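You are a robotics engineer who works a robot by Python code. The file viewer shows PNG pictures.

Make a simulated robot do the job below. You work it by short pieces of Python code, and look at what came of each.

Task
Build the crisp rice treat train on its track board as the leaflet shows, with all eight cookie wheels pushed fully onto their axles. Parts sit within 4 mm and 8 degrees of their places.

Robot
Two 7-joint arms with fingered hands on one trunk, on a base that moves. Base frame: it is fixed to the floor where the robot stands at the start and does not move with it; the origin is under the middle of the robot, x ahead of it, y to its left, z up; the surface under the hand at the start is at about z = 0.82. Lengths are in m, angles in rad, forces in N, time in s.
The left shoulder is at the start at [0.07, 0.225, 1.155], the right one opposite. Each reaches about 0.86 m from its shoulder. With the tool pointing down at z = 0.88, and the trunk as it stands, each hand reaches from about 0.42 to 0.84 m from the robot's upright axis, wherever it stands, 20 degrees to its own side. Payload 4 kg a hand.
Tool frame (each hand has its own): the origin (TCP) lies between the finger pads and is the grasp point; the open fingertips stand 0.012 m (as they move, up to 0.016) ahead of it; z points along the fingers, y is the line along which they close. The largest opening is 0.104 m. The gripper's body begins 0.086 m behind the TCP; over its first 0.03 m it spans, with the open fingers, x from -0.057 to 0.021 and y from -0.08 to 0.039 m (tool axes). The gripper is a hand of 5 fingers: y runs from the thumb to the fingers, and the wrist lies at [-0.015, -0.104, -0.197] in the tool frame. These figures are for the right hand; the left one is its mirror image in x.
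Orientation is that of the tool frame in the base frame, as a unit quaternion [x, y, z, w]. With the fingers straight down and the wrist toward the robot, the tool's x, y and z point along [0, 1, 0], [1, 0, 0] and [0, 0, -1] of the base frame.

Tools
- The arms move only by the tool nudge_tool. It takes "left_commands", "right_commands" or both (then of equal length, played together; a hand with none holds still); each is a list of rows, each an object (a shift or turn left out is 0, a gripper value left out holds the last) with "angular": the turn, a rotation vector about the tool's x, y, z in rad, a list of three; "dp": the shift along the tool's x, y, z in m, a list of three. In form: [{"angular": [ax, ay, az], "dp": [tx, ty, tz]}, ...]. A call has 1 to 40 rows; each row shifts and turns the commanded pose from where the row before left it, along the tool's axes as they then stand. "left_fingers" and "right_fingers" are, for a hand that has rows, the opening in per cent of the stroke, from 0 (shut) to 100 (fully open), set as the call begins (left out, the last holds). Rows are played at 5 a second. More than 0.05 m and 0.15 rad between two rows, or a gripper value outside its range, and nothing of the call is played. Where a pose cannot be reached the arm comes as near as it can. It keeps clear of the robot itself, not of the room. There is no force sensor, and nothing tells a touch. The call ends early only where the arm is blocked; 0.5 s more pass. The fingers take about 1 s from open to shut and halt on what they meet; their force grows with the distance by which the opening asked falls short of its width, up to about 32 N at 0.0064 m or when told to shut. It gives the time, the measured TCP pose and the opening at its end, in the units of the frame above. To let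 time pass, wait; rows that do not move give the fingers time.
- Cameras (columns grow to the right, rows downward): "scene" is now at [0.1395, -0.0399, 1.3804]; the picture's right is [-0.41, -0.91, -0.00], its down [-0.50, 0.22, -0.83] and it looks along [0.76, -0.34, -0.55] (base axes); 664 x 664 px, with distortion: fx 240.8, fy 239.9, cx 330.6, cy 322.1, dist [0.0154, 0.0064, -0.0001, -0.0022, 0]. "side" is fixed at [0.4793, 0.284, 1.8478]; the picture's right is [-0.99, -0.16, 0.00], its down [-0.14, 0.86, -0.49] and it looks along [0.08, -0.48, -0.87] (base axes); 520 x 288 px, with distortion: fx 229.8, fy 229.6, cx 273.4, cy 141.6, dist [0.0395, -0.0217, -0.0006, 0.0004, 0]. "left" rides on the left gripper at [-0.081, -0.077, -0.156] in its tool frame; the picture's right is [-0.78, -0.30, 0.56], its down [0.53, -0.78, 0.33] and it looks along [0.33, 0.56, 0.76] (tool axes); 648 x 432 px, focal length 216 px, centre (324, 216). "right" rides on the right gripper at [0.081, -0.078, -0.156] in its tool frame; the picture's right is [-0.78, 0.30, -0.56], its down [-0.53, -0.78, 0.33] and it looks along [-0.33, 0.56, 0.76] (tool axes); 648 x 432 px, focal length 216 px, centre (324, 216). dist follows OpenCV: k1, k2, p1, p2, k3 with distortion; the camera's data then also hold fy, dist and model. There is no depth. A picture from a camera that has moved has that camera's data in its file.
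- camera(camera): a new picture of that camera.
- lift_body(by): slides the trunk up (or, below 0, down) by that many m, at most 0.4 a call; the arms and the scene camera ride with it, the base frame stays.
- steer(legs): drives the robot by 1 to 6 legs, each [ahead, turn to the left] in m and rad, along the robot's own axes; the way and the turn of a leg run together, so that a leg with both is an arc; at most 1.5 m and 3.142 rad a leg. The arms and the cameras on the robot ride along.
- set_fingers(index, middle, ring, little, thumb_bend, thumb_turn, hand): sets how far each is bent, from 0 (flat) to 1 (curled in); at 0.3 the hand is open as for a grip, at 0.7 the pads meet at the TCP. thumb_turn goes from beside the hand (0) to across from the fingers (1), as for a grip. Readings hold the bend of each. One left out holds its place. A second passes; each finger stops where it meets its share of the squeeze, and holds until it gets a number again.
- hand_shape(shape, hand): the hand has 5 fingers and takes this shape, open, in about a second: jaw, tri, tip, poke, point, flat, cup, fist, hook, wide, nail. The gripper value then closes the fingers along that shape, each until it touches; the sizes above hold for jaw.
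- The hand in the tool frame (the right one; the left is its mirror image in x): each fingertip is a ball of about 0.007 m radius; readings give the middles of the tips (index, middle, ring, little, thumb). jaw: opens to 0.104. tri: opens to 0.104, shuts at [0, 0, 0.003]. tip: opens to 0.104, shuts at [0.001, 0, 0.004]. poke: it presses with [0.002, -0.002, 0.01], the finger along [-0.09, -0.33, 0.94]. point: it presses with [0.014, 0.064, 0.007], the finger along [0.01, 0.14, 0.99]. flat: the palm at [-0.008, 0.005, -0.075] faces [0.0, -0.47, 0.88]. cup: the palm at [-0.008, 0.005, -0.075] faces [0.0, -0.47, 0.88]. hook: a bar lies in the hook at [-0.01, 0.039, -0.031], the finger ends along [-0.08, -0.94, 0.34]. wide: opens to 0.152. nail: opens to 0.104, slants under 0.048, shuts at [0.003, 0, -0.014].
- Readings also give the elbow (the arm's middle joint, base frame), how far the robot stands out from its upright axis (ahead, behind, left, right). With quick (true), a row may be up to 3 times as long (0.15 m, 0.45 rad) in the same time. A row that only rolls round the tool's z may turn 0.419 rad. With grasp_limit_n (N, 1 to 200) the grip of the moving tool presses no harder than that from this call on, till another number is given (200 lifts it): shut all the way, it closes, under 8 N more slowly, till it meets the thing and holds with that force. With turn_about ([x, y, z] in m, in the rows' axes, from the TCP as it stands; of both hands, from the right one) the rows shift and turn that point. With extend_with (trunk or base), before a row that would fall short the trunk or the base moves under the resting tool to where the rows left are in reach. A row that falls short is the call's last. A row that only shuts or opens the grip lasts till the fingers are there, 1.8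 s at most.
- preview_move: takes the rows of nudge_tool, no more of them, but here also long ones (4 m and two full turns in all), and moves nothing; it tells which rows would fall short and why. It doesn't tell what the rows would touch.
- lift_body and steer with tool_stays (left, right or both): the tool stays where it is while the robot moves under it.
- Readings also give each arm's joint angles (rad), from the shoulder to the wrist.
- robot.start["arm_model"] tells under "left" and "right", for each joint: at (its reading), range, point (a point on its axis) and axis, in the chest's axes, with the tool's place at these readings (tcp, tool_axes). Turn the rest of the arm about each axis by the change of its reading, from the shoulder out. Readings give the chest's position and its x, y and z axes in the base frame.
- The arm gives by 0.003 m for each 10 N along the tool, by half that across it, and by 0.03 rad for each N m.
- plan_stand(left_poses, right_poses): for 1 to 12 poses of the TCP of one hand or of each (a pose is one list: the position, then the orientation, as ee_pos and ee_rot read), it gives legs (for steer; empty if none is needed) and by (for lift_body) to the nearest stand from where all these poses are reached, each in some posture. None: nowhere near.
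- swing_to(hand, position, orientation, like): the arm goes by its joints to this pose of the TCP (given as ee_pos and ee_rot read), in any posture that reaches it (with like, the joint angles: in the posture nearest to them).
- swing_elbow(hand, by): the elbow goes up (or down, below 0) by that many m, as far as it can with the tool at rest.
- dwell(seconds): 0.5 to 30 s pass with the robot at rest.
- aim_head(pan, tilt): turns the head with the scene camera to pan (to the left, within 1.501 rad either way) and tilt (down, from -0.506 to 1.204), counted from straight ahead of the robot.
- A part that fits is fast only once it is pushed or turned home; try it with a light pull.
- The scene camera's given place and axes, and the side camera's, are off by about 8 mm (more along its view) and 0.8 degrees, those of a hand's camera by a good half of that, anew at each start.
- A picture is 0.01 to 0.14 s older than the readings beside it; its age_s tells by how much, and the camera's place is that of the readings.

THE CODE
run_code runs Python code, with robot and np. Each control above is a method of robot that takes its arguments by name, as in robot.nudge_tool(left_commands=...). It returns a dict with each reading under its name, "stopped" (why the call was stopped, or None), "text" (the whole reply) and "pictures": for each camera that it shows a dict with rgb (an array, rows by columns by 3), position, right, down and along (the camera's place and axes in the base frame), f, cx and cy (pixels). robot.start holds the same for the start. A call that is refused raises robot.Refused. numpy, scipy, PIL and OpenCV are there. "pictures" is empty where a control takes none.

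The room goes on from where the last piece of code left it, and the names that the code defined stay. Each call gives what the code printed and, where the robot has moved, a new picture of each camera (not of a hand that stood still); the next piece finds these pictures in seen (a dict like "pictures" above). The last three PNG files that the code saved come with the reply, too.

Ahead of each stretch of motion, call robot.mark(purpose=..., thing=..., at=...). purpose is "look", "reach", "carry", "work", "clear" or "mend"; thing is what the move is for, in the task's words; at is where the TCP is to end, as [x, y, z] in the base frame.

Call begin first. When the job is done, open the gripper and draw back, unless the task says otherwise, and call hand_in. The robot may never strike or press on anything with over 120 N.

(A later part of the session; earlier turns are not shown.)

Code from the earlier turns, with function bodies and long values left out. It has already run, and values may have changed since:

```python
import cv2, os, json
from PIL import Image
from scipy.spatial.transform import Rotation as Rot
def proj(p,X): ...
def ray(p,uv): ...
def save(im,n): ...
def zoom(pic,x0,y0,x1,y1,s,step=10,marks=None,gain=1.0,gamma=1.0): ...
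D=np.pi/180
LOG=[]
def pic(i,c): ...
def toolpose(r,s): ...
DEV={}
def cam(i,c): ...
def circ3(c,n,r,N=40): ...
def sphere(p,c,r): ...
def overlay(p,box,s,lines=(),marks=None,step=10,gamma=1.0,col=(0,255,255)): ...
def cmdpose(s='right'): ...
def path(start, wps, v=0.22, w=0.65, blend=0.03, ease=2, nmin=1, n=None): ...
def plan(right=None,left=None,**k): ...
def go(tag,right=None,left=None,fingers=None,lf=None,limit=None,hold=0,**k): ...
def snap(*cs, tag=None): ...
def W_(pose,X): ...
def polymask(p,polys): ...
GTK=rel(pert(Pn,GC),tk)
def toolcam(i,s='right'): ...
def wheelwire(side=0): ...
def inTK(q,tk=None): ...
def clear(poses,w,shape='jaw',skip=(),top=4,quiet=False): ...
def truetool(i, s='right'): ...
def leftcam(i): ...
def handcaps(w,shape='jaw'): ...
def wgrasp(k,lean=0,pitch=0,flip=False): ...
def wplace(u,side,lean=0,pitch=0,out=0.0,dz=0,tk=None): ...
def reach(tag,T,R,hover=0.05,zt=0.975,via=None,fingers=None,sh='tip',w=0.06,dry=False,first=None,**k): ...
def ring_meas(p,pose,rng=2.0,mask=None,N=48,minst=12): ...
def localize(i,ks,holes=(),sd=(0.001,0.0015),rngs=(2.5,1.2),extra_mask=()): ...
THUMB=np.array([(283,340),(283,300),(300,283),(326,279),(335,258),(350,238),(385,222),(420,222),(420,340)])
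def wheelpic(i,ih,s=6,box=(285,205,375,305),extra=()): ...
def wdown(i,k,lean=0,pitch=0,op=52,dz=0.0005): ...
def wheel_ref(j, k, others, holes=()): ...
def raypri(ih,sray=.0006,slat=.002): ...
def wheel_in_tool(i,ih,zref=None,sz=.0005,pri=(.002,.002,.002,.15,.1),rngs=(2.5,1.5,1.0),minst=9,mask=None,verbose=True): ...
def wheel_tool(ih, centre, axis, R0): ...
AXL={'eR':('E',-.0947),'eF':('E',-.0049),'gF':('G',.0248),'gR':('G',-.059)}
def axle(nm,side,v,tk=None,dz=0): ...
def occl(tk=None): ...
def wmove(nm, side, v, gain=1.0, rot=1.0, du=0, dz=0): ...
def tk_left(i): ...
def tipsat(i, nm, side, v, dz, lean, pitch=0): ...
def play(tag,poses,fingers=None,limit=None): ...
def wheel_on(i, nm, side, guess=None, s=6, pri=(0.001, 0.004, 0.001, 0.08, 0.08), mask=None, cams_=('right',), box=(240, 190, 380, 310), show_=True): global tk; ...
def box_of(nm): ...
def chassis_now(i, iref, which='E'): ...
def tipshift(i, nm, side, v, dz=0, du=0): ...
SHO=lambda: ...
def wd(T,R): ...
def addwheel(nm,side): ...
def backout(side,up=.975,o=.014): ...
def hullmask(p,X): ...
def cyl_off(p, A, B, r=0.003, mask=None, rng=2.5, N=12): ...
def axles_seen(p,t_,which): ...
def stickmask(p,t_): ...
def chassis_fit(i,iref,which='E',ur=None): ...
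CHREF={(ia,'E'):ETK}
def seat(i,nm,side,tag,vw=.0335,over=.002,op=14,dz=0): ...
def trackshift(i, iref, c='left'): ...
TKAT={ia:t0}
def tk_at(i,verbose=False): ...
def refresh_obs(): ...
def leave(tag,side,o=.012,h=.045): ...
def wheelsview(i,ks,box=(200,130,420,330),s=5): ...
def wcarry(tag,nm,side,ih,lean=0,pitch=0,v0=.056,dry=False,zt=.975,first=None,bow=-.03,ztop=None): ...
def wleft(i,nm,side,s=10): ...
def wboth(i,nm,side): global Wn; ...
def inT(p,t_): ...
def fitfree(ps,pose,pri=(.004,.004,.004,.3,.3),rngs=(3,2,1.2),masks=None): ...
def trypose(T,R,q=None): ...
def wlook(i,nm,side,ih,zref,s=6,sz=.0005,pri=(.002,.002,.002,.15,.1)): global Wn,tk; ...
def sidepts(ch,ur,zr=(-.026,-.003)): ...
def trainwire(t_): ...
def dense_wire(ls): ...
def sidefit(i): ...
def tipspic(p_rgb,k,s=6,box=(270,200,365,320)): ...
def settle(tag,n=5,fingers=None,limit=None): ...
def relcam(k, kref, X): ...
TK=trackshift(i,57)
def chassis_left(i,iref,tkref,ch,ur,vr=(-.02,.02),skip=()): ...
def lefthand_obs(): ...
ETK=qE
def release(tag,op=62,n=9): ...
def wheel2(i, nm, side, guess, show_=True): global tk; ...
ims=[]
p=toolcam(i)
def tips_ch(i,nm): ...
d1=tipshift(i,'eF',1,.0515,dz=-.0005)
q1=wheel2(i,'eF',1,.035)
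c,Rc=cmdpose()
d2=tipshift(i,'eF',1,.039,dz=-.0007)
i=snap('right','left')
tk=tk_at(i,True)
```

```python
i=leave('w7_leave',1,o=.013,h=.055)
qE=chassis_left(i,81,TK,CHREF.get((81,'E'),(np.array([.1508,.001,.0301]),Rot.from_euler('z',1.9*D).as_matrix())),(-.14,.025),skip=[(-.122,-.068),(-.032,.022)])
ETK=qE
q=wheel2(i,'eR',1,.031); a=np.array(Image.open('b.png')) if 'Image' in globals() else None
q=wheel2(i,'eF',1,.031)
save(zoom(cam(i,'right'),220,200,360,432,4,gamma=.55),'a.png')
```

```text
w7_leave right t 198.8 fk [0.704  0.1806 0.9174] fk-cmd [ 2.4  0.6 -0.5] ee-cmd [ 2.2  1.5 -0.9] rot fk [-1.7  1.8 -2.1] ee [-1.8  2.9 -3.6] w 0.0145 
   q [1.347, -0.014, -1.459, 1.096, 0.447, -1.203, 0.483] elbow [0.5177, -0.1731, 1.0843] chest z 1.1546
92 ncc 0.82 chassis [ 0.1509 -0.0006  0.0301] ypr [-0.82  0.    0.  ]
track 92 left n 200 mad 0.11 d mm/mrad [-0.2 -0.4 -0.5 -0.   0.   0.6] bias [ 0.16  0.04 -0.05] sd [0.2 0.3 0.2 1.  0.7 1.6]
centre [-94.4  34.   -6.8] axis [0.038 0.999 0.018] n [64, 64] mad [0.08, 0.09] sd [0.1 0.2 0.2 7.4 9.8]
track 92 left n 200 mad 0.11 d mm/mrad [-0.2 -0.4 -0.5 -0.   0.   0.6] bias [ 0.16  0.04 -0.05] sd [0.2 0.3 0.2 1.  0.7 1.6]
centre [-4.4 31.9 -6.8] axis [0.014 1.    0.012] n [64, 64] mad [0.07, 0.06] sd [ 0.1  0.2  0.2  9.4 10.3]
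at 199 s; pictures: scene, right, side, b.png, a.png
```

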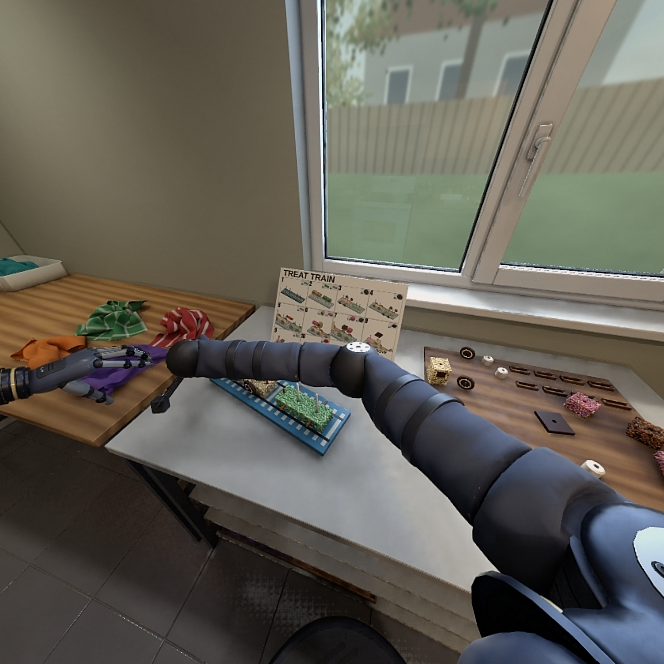

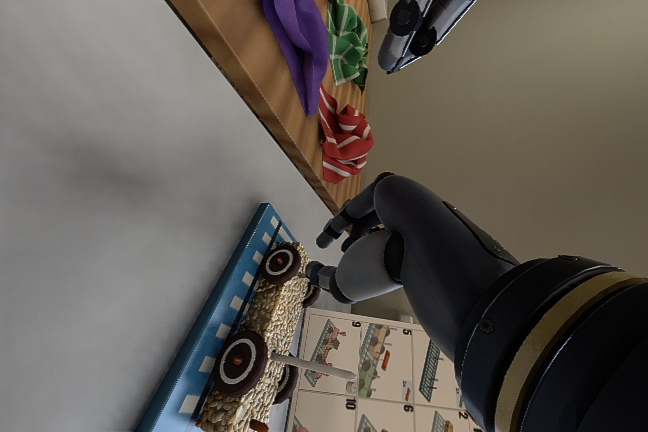

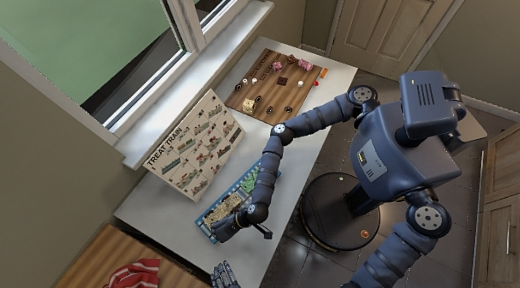

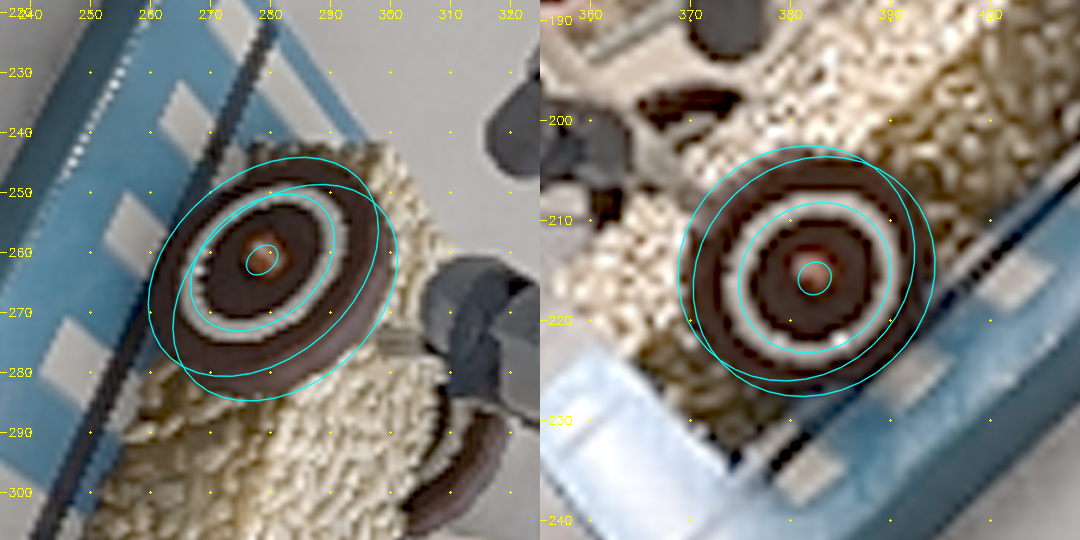

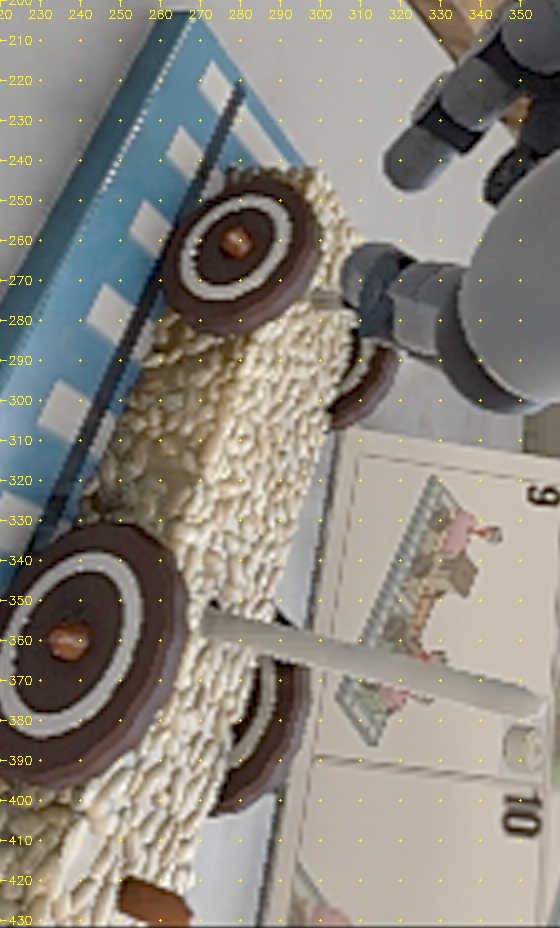

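```python
E81=(np.array([.1508,.001,.0301]),Rot.from_euler('z',1.9*D).as_matrix())
import io,contextlib
def quiet(f,*a,**k):
    with contextlib.redirect_stdout(io.StringIO()): return f(*a,**k)
for k in (81,85,86,87,88,89,90,91,92):
    t_=tk_at(k); DEV.pop((k,'left'),None); tl=quiet(tk_left,k); prT,plT=inT(cam(k,'right'),t_),inT(cam(k,'left'),tl)
    q=quiet(fitfree,[prT,plT],(np.array([.055,.031,.0235]),np.eye(3)),pri=(.003,.006,.001,.1,.1),rngs=(5,3,2,1.2))
    ce=quiet(chassis_left,k,81,TK,E81,(-.14,.025),skip=[(-.122,-.068),(-.032,.022)])
    print(k,LOG[k]['tag'],'wheel',np.round(q[0]*1e3,1),np.round(q[1][:,1],2),'chassis at rear axle v %.1f  front %.1f  u %.1f'%(W_(ce,[-.0947,0,0])[0][1]*1e3,ce[0][1]*1e3,ce[0][0]*1e3))
ims=[]
for k in (85,87,88,89,90,91,92):
    p=cam(k,'right'); u,v=proj(p,W_(tk_at(k),[.055,.036,.024])[0])[0].round(); ims.append(zoom(p,u-25,v-25,u+25,v+25,4.6,gamma=.55))
save(np.hstack(ims),'a.png')
```

```text
81 w8b_leave wheel [55.2 28.4 23.4] [-0.03  1.    0.01] chassis at rear axle v -2.1  front 1.0  u 150.8
85 w7_carry wheel [55.  27.9 23.2] [-0.02  1.    0.02] chassis at rear axle v -2.0  front 0.9  u 150.9
86 w7_align wheel [55.1 28.4 23.5] [-0.03  1.    0.02] chassis at rear axle v -2.5  front -0.1  u 150.6
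87 w7_on wheel [55.9 28.9 23.5] [0.   1.   0.02] chassis at rear axle v -2.1  front -1.0  u 150.8
88 w7_open wheel [56.  28.9 23.5] [0.   1.   0.02] chassis at rear axle v -2.2  front -0.6  u 151.0
89 w7_out wheel [55.9 29.  23.6] [0.   1.   0.01] chassis at rear axle v -1.4  front 0.3  u 150.7
90 w7_tips wheel [57.1 34.6 23.4] [0.05 1.   0.02] chassis at rear axle v 1.1  front 0.6  u 151.0
91 w7_seat wheel [57.2 34.4 23.3] [0.04 1.   0.02] chassis at rear axle v 0.9  front 0.0  u 151.2
92 w7_leave wheel [57.  34.7 23.3] [0.05 1.   0.02] chassis at rear axle v 0.7  front -0.6  u 150.9
at 199 s; pictures: a.png
```

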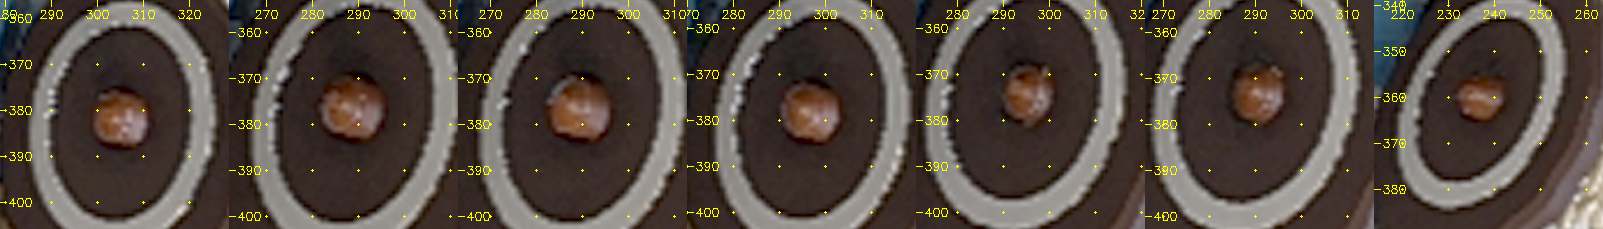

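```python
i=92; tk=tk_at(i)
for nm in ('eR','eF'): wheel_on(i,nm,-1,guess=.031,show_=False,mask=[THUMB,np.array([(303,258),(330,255),(330,292),(303,285)])])
for a_ in (('eR',-1),('eF',-1),('eR',1),('eF',1)): addwheel(*a_)
c,Rc=cmdpose(); d0=tipshift(i,'eR',1,.058,dz=.012); d1=tipshift(i,'eR',1,.051,dz=-.0007)
wp=[(c+d0,Rc),(c+d1,Rc)]; pl=plan(wp,v=.12,blend=.008)['right']; clear(pl,.014,'tip',skip=('engine',))
robot.mark(purpose='mend',thing='cookie wheel that slid out on its axle',at=(c+tipshift(i,'eR',1,.040)).tolist())
r=go('eR1_again',right=wp,v=.12,blend=.008)
i=snap('right','left'); tk=tk_at(i,True); print(tips_ch(i,'eR')); save(tipspic(pic(i,'right')['rgb'],i),'a.png')
```

```text
ON eR -1 du -0.4 v -29.2 dz -0.7 roll -1.2 yaw 1.1 n [15] sd [ 0.6  2.2  0.9 70.  57.9] track d [ 0.6 -0.6  0.6]
ON eF -1 du 0.0 v -31.0 dz -0.5 roll 0.0 yaw 0.0 n [0] sd [ 1.  4.  1. 80. 80.] track d [ 0.6 -0.6  0.6]
clear mm [('on_eR1', 9.9, 14), ('board', 15.7, 14), ('on_eF1', 28.7, 2), ('table', 31.8, 14)]
eR1_again right t 201.1 fk [0.6585 0.1035 0.8625] fk-cmd [ 1.7  0.6 -0.1] ee-cmd [ 2.1  1.  -0.5] rot fk [ 2.  -1.  -0.1] ee [ 2.5 -0.5  0.2] w 0.0146 
   q [1.227, 0.225, -1.531, 1.527, 0.314, -1.33, 0.66] elbow [0.5334, -0.2527, 1.0464] chest z 1.1544
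track 93 right n 72 mad 0.07 d mm/mrad [-0.2 -1.   0.8  1.2 -0.1  1.5] bias [ 0.02  0.   -0.15] sd [0.1 0.4 0.2 1.9 1.2 1.6]
[[-0.0815  0.0528 -0.0046]
 [-0.11    0.0508 -0.006 ]]
at 201 s; pictures: scene, right, side, a.png
```

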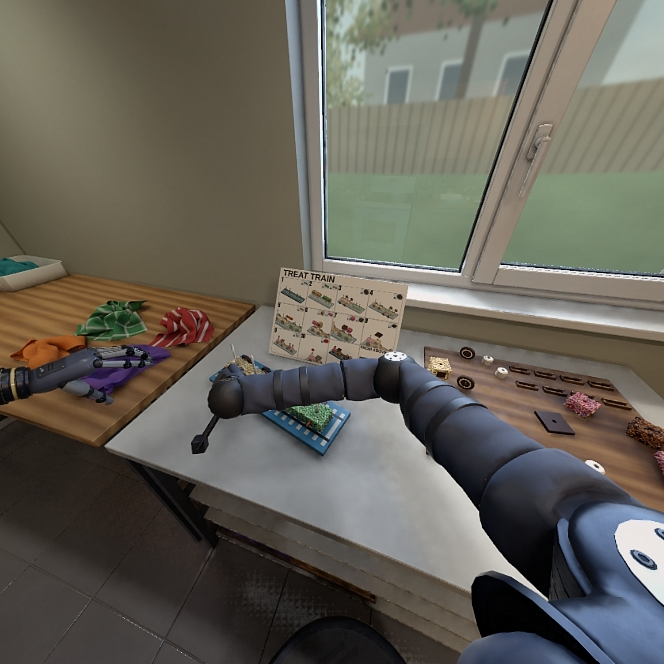

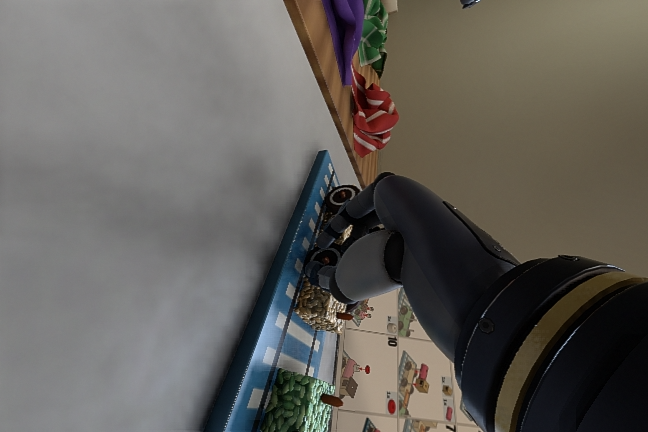

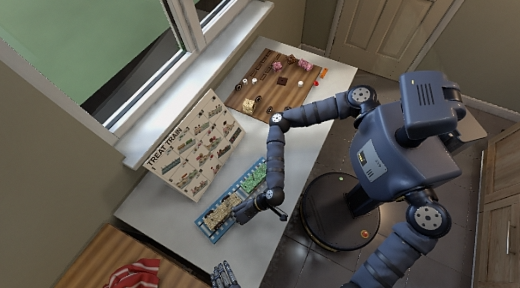

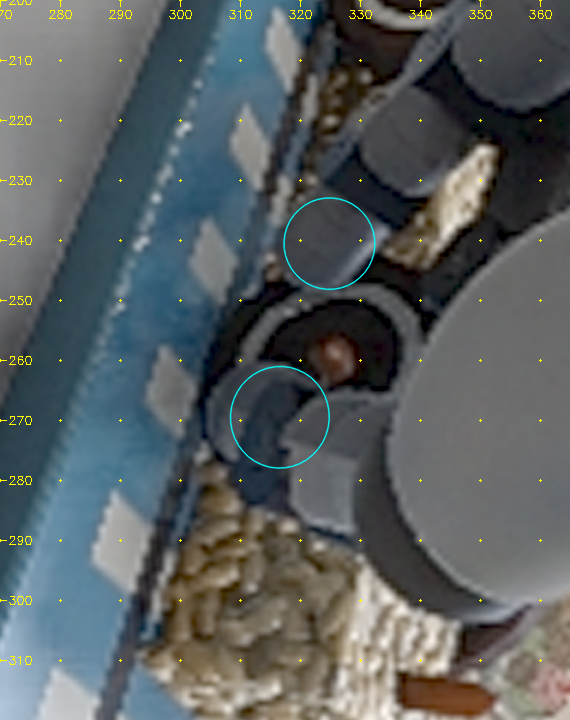

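```python
c,Rc=cmdpose(); d2=tipshift(i,'eR',1,.037,dz=-.0007); print(TK[1].T@d2*1e3)
r=go('eR1_seat',right=[(c+d2,Rc)],v=0.014,ease=1,nmin=4)
i=snap('right','left'); TKn=trackshift(i,81); tk=tk_at(i,True); print(tips_ch(i,'eR')); save(tipspic(pic(i,'right')['rgb'],i),'a.png')
i=leave('eR1_leave',1,o=.015,h=.06)
TK81=TK; TK=trackshift(i,81)
ETK=chassis_left(i,81,TK81,E81,(-.14,.025),skip=[(-.122,-.068),(-.032,.022)])
q=wheel2(i,'eF',1,.031,show_=False); q=wheel2(i,'eR',1,.031)
```

```text
[  0.3805 -14.4037  -0.1097]
eR1_seat right t 203.1 fk [0.668  0.1    0.8632] fk-cmd [-0.7  2.9  0.7] ee-cmd [-1.2  2.8 -0.5] rot fk [3.4 2.8 3.3] ee [3.1 5.8 3.7] w 0.0147 
   q [1.229, 0.246, -1.522, 1.522, 0.325, -1.304, 0.642] elbow [0.5356, -0.2606, 1.0459] chest z 1.1539
board du -0.1 dv -0.5 mm yaw -0.05 deg ncc 0.96
track 94 right n 103 mad 0.07 d mm/mrad [ 1.2 -0.5  0.6  1.4  0.9  2.1] bias [ 0.04  0.05 -0.15] sd [0.1 0.2 0.2 1.8 1.  1.4]
[[-0.0805  0.0424 -0.0038]
 [-0.1099  0.0423 -0.0066]]
eR1_leave right t 204.8 fk [0.6536 0.1091 0.9229] fk-cmd [1.9 0.4 0.4] ee-cmd [ 2.1 -0.9 -0.3] rot fk [ 1.1  0.2 -0.1] ee [ 3.7  1.3 -1.7] w 0.0123 
   q [1.319, 0.222, -1.471, 1.587, 0.414, -1.424, 0.607] elbow [0.5425, -0.25, 1.0725] chest z 1.1531
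board du -0.1 dv -0.2 mm yaw -0.01 deg ncc 0.98
95 ncc 0.95 chassis [0.1509 0.001  0.0301] ypr [1.83 0.   0.  ]
track 95 left n 202 mad 0.10 d mm/mrad [-0.1 -0.2 -0.5 -0.   0.1  0.6] bias [ 0.17  0.05 -0.05] sd [0.1 0.3 0.2 1.  0.7 1.6]
centre [-4.8 32.9 -6.7] axis [0.004 1.    0.005] n [64, 64] mad [0.04, 0.03] sd [0.1 0.1 0.1 9.7 9.2]
track 95 left n 202 mad 0.10 d mm/mrad [-0.1 -0.2 -0.5 -0.   0.1  0.6] bias [ 0.17  0.05 -0.05] sd [0.1 0.3 0.2 1.  0.7 1.6]
centre [-94.7  30.5  -6.7] axis [-0.006  1.     0.012] n [64, 64] mad [0.07, 0.06] sd [ 0.1  0.2  0.1  8.8 10.1]
at 205 s; pictures: scene, right, side, a.png, b.png
```

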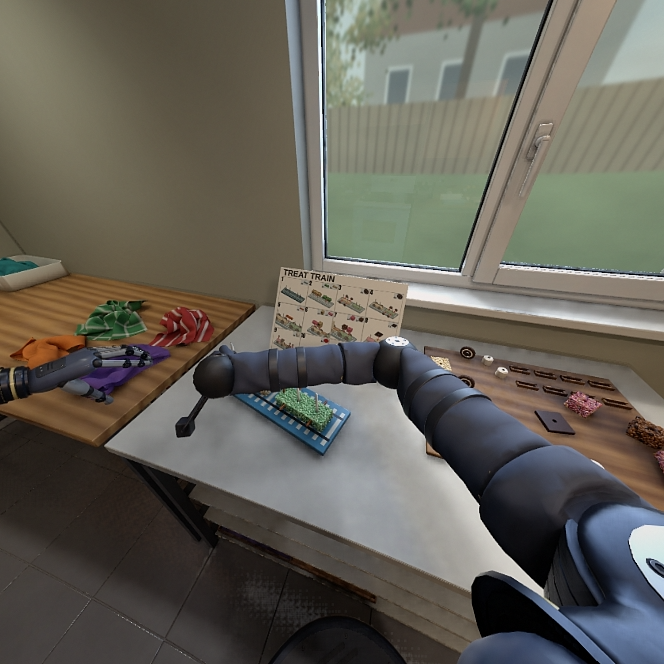

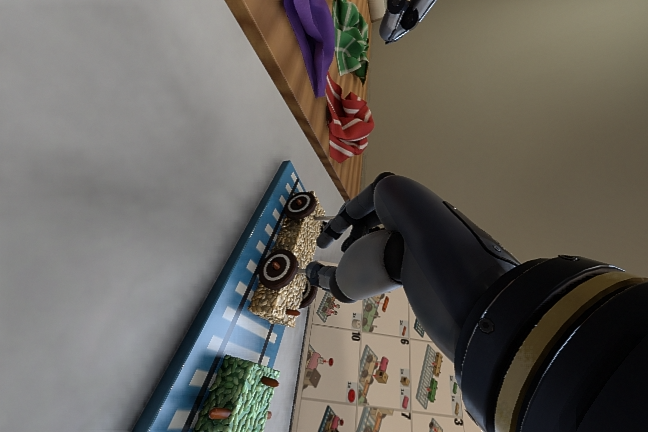

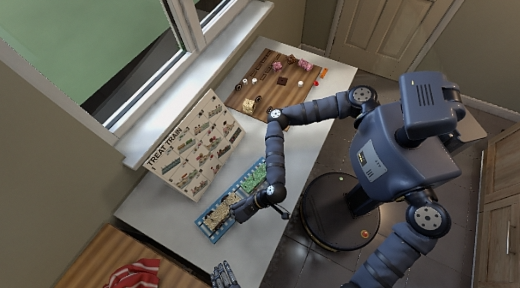

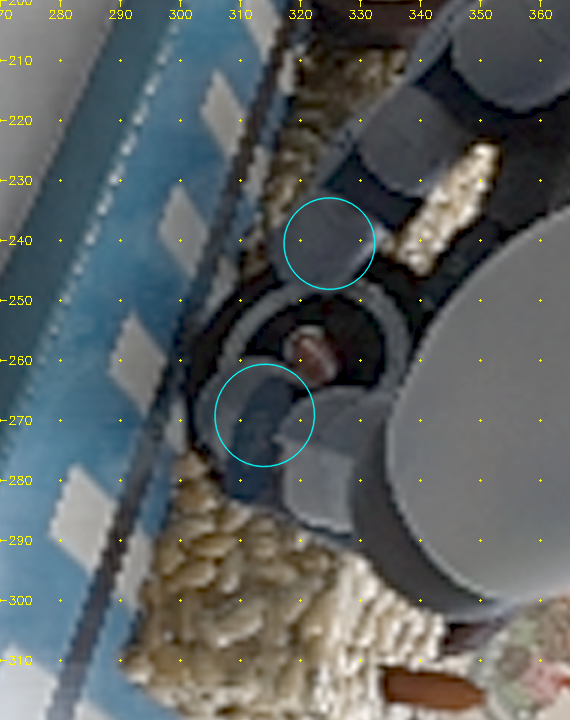

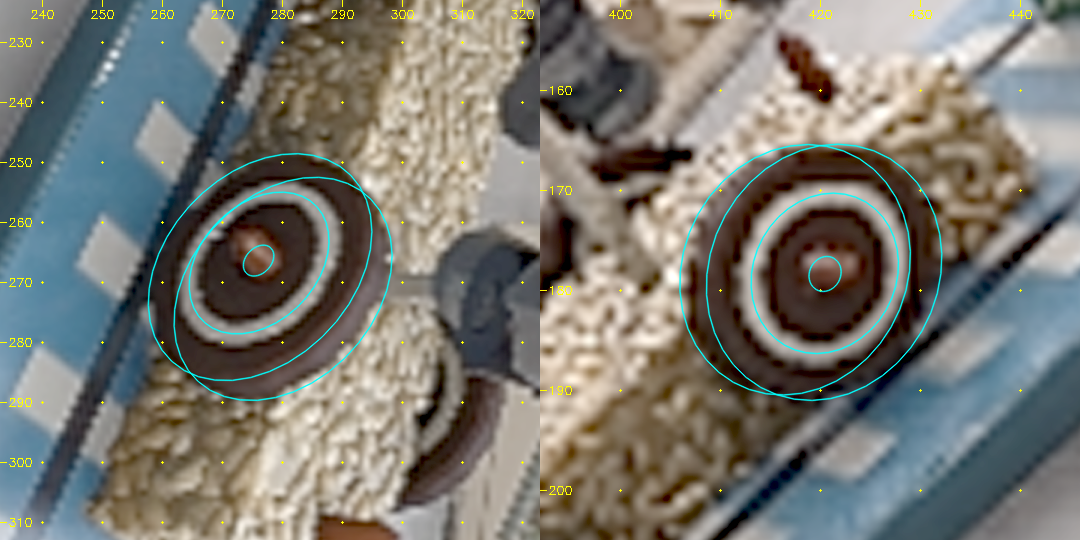

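```python
for a_ in (('eR',-1),('eF',-1),('eR',1),('eF',1)): addwheel(*a_)
i95=i; TK95,E95=TK,ETK
c,Rc=cmdpose(); d0=tipshift(i,'eF',1,.057,dz=.012); d1=tipshift(i,'eF',1,.049,dz=-.0009)
wp=[(c+d0,Rc),(c+d1,Rc)]; pl=plan(wp,v=.12,blend=.008)['right']; clear(pl,.014,'tip',skip=('engine',))
robot.mark(purpose='work',thing='cookie wheel (press home)',at=(c+tipshift(i,'eF',1,.042)).tolist())
r=go('eF1_again',right=wp,v=.12,blend=.008)
i=snap('right','left'); q=wheel2(i,'eF',1,.033); print(tips_ch(i,'eF')); save(tipspic(pic(i,'right')['rgb'],i),'a.png')
```

```text
clear mm [('on_eF1', 9.1, 14), ('board', 15.0, 14), ('on_eR1', 29.2, 14), ('table', 31.3, 14)]
eF1_again right t 206.6 fk [0.7081 0.1787 0.8611] fk-cmd [ 0.9  2.2 -0.8] ee-cmd [ 2.7  0.8 -1.3] rot fk [1.9 1.5 1.8] ee [ 1.3  1.9 -0.5] w 0.0123 
   q [1.272, -0.021, -1.504, 1.037, 0.382, -1.114, 0.532] elbow [0.5111, -0.1748, 1.0553] chest z 1.1508
track 96 left n 169 mad 0.11 d mm/mrad [-0.1  0.  -0.3 -0.1  0.   0.7] bias [ 0.19  0.05 -0.07] sd [0.1 0.4 0.2 1.  0.7 1.6]
centre [-4.8 32.9 -6.6] axis [0.009 1.    0.001] n [15, 31] mad [0.07, 0.08] sd [ 0.2  0.5  0.2 26.5 36.9]
[[ 0.0086  0.0498 -0.0051]
 [-0.0199  0.0498 -0.0072]]
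at 207 s; pictures: scene, right, side, b.png, a.png
```

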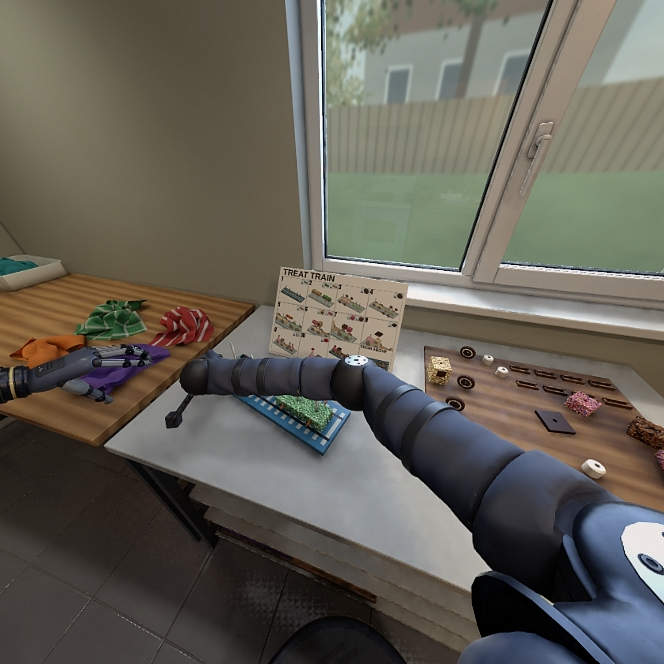

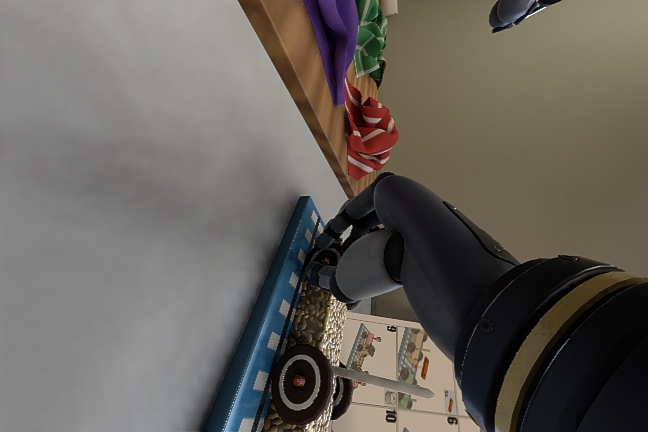

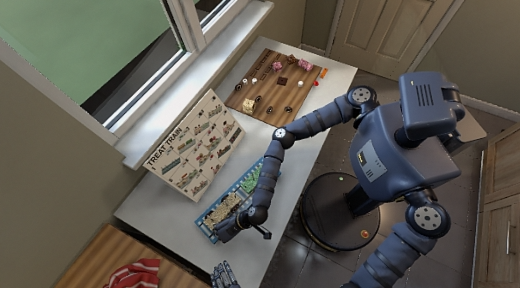

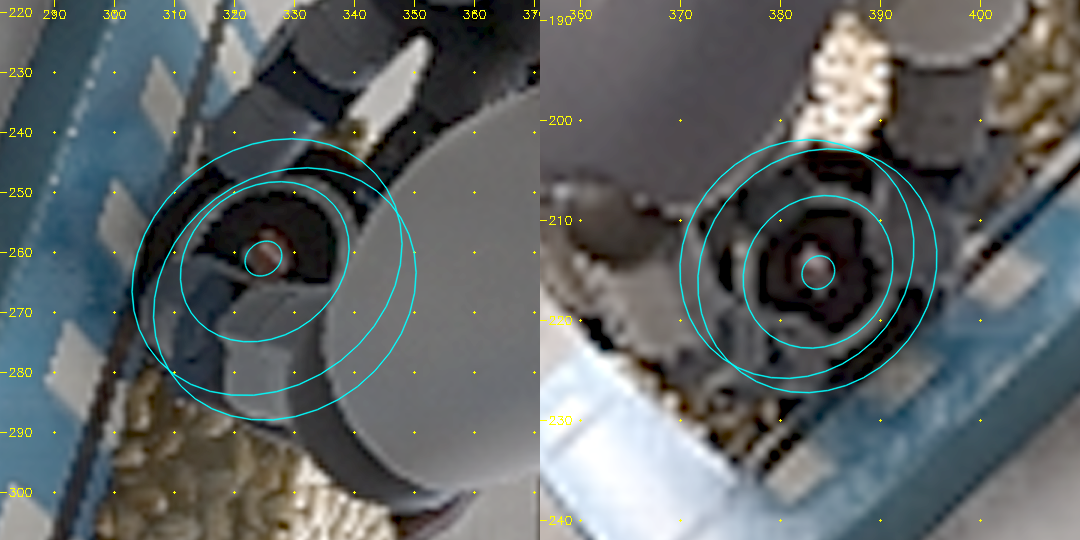

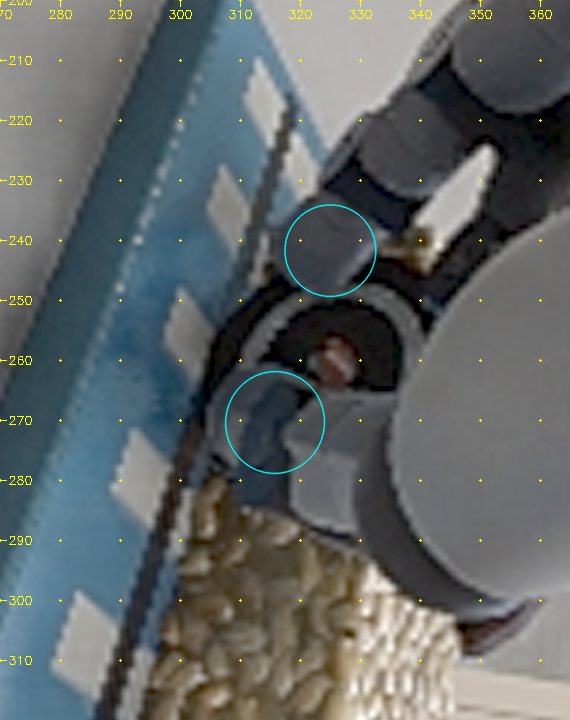

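```python
def wheelT(k,u0,v0=.031):
    t_=tk_at(k); DEV.pop((k,'left'),None); tl=quiet(tk_left,k); prT,plT=inT(cam(k,'right'),t_),inT(cam(k,'left'),tl); pc=toolcam(k)
    m=polymask(prT,[THUMB]+[cv2.convexHull(proj(pc,sphere(pc,c,.0095)).astype(np.float32)).reshape(-1,2) for c in np.array(LOG[k]['right_fingertips'])[[0,4]]])
    q=fitfree([prT,plT],(np.array([u0,v0,.0235]),np.eye(3)),pri=(.002,.005,.0005,.05,.05),rngs=(4,3,2,1.2),masks=[m,None])
    T,R=toolpose(LOG[k],'right'); tp=np.array([t_[1].T@(T+R@np.array(c)-t_[0]) for c in np.array(LOG[k]['right_fingertips'])[[0,4]]]); print('    ',k,LOG[k]['tag'],'tips v',np.round(tp[:,1]*1e3,1)); return q,prT
ims=[]
for k,u0 in ((89,.1455),(90,.1455),(91,.1455),(92,.1455),(96,.1455),(93,.056),(94,.056),(95,.056)):
    q,pT=wheelT(k,u0); u,v=proj(pT,q[0]+[0,.005,0])[0].round()
    wire=[W_(q,circ3([0,.0046,0],[0,1,0],.0138))]+[circ3(q[0]+[0,.0045+h,.0013],[0,1,0],.0008) for h in (0,.005,.010)]
    ims.append(overlay(pT,(u-18,v-18,u+18,v+18),11,wire,gamma=.5))
save(np.vstack([np.hstack(ims[:4]),np.hstack(ims[4:])]),'a.png')
```

```text
centre [145.9  33.8  23.7] axis [0.014 1.    0.001] n [49, 61] mad [0.05, 0.06] sd [ 0.1  0.2  0.1 15.1 10. ]
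     89 w7_out tips v [48.5 47. ]
centre [148.2  32.   24.2] axis [0.015 0.997 0.077] n [15, 35] mad [0.14, 0.07] sd [ 0.2  0.4  0.2 34.1 39.3]
     90 w7_tips tips v [48.8 48.6]
centre [148.2  26.8  24. ] axis [0.012 1.    0.024] n [13, 37] mad [0.17, 0.09] sd [ 0.2  0.7  0.4 24.2 34.5]
     91 w7_seat tips v [42.8 42.4]
centre [147.   31.4  23.3] axis [0.028 1.    0.011] n [64, 64] mad [0.07, 0.07] sd [ 0.1  0.2  0.2  9.3 10.1]
     92 w7_leave tips v [57.2 55.7]
centre [145.1  33.8  23.5] axis [-0.014  1.     0.001] n [15, 31] mad [0.07, 0.1] sd [ 0.2  0.4  0.2 24.2 31.2]
     96 eF1_again tips v [51.1 50.2]
centre [57.3 34.9 23.4] axis [ 0.032  0.999 -0.011] n [16, 29] mad [0.04, 0.06] sd [ 0.1  0.3  0.1 32.4 29.8]
     93 eR1_again tips v [53.3 51.7]
centre [56.  28.5 23.6] axis [-0.023  1.     0.02 ] n [16, 34] mad [0.07, 0.1] sd [ 0.2  0.3  0.2 20.8 28. ]
     94 eR1_seat tips v [43.  43.3]
centre [55.3 28.5 23.4] axis [-0.036  0.999  0.012] n [64, 64] mad [0.07, 0.07] sd [ 0.1  0.2  0.1  8.7 10. ]
     95 eR1_leave tips v [59.3 58.3]
at 207 s; pictures: a.png
```

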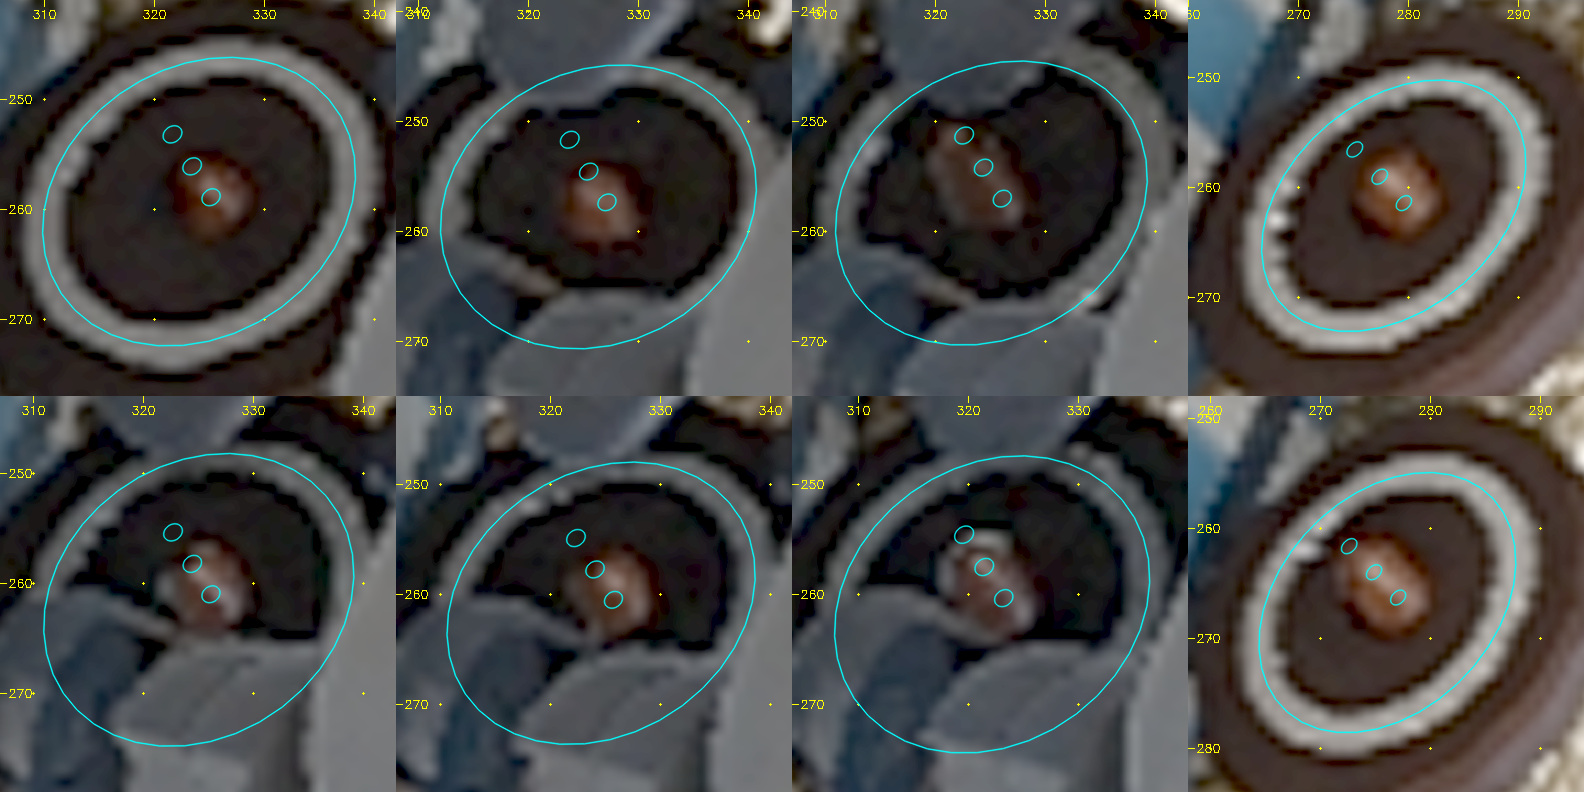

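```python
c,Rc=cmdpose(); out=TK[1][:,1]
r=go('eF1_seat',right=[(c-out*.007,Rc)],v=0.008,ease=1,nmin=4)
i=snap('right','left'); q,pT=wheelT(i,.1455); ce=chassis_left(i,95,TK95,E95,(-.14,-.03),skip=[(-.122,-.068)])
u,v=proj(pT,q[0]+[0,.005,0])[0].round(); wire=[W_(q,circ3([0,.0046,0],[0,1,0],.0138))]+[circ3(q[0]+[0,.0045+h,.0013],[0,1,0],.0008) for h in (0,.005,.010)]
save(overlay(pT,(u-25,v-25,u+25,v+25),11,wire,gamma=.5),'a.png')
```

```text
eF1_seat right t 208.3 fk [0.7141 0.1746 0.862 ] fk-cmd [1.2 1.9 0.1] ee-cmd [ 0.1  1.8 -0.3] rot fk [2.3 0.8 0.8] ee [ 1.3  1.9 -0.6] w 0.0126 
   q [1.274, -0.009, -1.501, 1.037, 0.386, -1.105, 0.524] elbow [0.5117, -0.1776, 1.056] chest z 1.1508
centre [145.6  29.1  23.5] axis [0.017 1.    0.   ] n [16, 36] mad [0.1, 0.06] sd [ 0.2  0.4  0.2 18.6 28.3]
     97 eF1_seat tips v [44.3 43.3]
97 ncc 0.60 chassis [ 0.1508 -0.0006  0.0301] ypr [0.66 0.   0.  ]
at 209 s; pictures: scene, right, side, a.png
```

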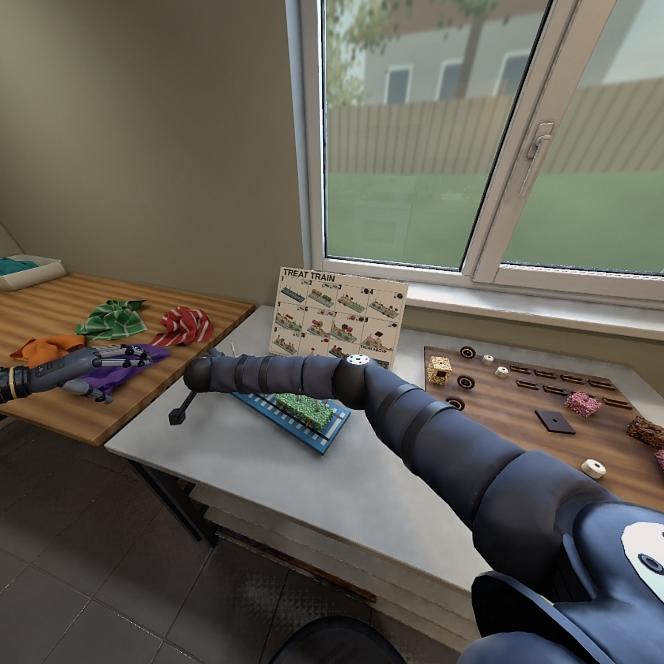

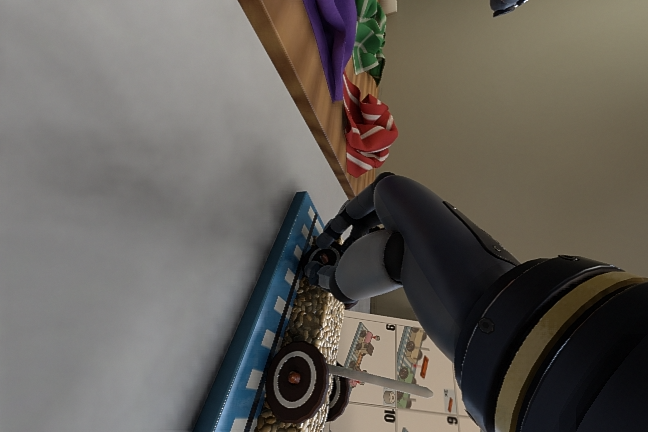

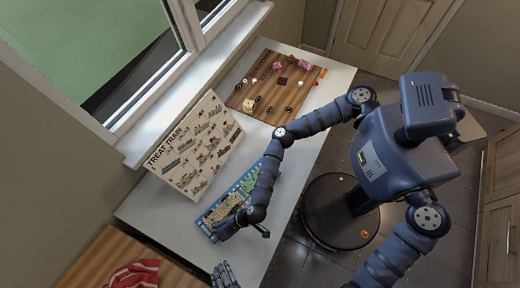

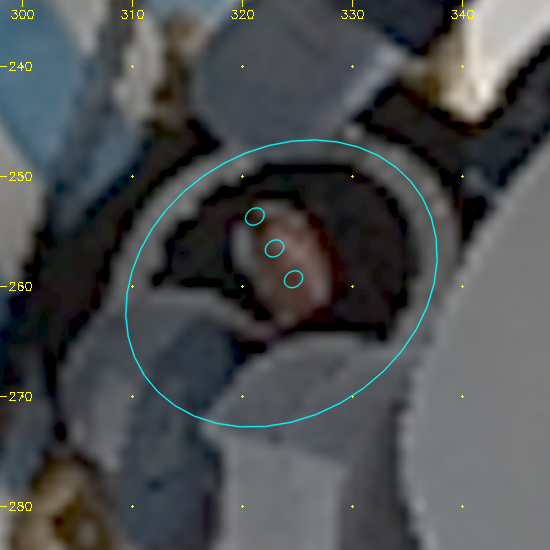

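```python
def leave(tag,side,o=.013,h=.055,R=None):
    c,Rc=cmdpose(); out=TK[1][:,1]*side; e=c+out*(o+.004)+[0,0,h]; R=Rc if R is None else R
    robot.mark(purpose='clear',thing='cookie wheel',at=e.tolist())
    P=[(c+out*x,Rc) for x in (.0012,.003,.006)]; P+=path(P[-1],[(c+out*o+[0,0,.004],Rc),(e,R)],v=.12,blend=.005,ease=1)
    play(tag,P); return snap('right','left')
i=leave('eF1_leave',1)
TK=trackshift(i,95)
ETK=chassis_left(i,95,TK95,E95,(-.14,.025),skip=[(-.122,-.068),(-.032,.022)])
q=wheel2(i,'eR',1,.031,show_=False); q=wheel2(i,'eF',1,.030)
def farwheel(i,nm,show_=True):
    t_=tk_at(i); DEV.pop((i,'left'),None); tl=quiet(tk_left,i); ch=ETK if AXL[nm][0]=='E' else GTK; ps=[inT(cam(i,'right'),inTK(ch,t_)),inT(cam(i,'left'),inTK(ch,tl))]; pc=toolcam(i)
    body=np.vstack(box_of(nm)); ms=[polymask(ps[0],[THUMB,hullmask(ps[0],body)]+[cv2.convexHull(proj(pc,sphere(pc,c,.011)).astype(np.float32)).reshape(-1,2) for c in np.array(LOG[i]['right_fingertips'])[[0,4]]]),polymask(ps[1],[hullmask(ps[1],body)])]
    q=fitfree(ps,(np.array([AXL[nm][1],-.031,-.0066]),np.eye(3)),pri=(.0007,.005,.0003,.02,.02),rngs=(3,2,1.2),masks=ms); ims=[]
    for p,h in zip(ps,(36,18)): u,v=proj(p,q[0])[0].round(); ims.append(overlay(p,(u-h,v-h,u+h,v+h),216/h,[W_(q,l) for l in wheelwire(1)],gamma=.55))
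    return np.hstack(ims)
save(np.vstack([farwheel(i,'eR'),farwheel(i,'eF')]),'a.png')
```

```text
eF1_leave right t 210.4 fk [0.6997 0.1837 0.9163] fk-cmd [ 1.4  2.2 -0.5] ee-cmd [ 1.8  1.3 -1. ] rot fk [2.4 0.6 2.6] ee [ 1.3  1.9 -0.6] w 0.0126 
   q [1.354, -0.017, -1.468, 1.105, 0.452, -1.206, 0.494] elbow [0.5162, -0.1774, 1.0819] chest z 1.1515
board du -0.1 dv -0.1 mm yaw -0.02 deg ncc 0.99
98 ncc 0.84 chassis [0.1509 0.0002 0.0301] ypr [0.92 0.   0.  ]
track 98 left n 205 mad 0.11 d mm/mrad [-0.  -0.2 -0.5 -0.1  0.1  0.5] bias [ 0.17  0.07 -0.05] sd [0.2 0.3 0.2 1.  0.7 1.6]
centre [-94.6  30.3  -6.6] axis [0.015 1.    0.014] n [64, 64] mad [0.1, 0.11] sd [ 0.1  0.3  0.2  7.7 10.5]
track 98 left n 205 mad 0.11 d mm/mrad [-0.  -0.2 -0.5 -0.1  0.1  0.5] bias [ 0.17  0.07 -0.05] sd [0.2 0.3 0.2 1.  0.7 1.6]
centre [-4.5 28.4 -6.8] axis [0.01  1.    0.009] n [64, 64] mad [0.07, 0.06] sd [ 0.1  0.2  0.2  9.8 10.9]
centre [-95.5 -30.4  -6.5] axis [-0.004  1.     0.002] n [15, 11] mad [0.08, 0.18] sd [ 0.3  0.7  0.3 19.7 19.2]
centre [ -5.2 -33.   -6.6] axis [-0.003  1.     0.002] n [0, 12] mad [0.29] sd [ 0.5  1.4  0.3 19.9 19.7]
at 210 s; pictures: scene, right, side, b.png, a.png
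```

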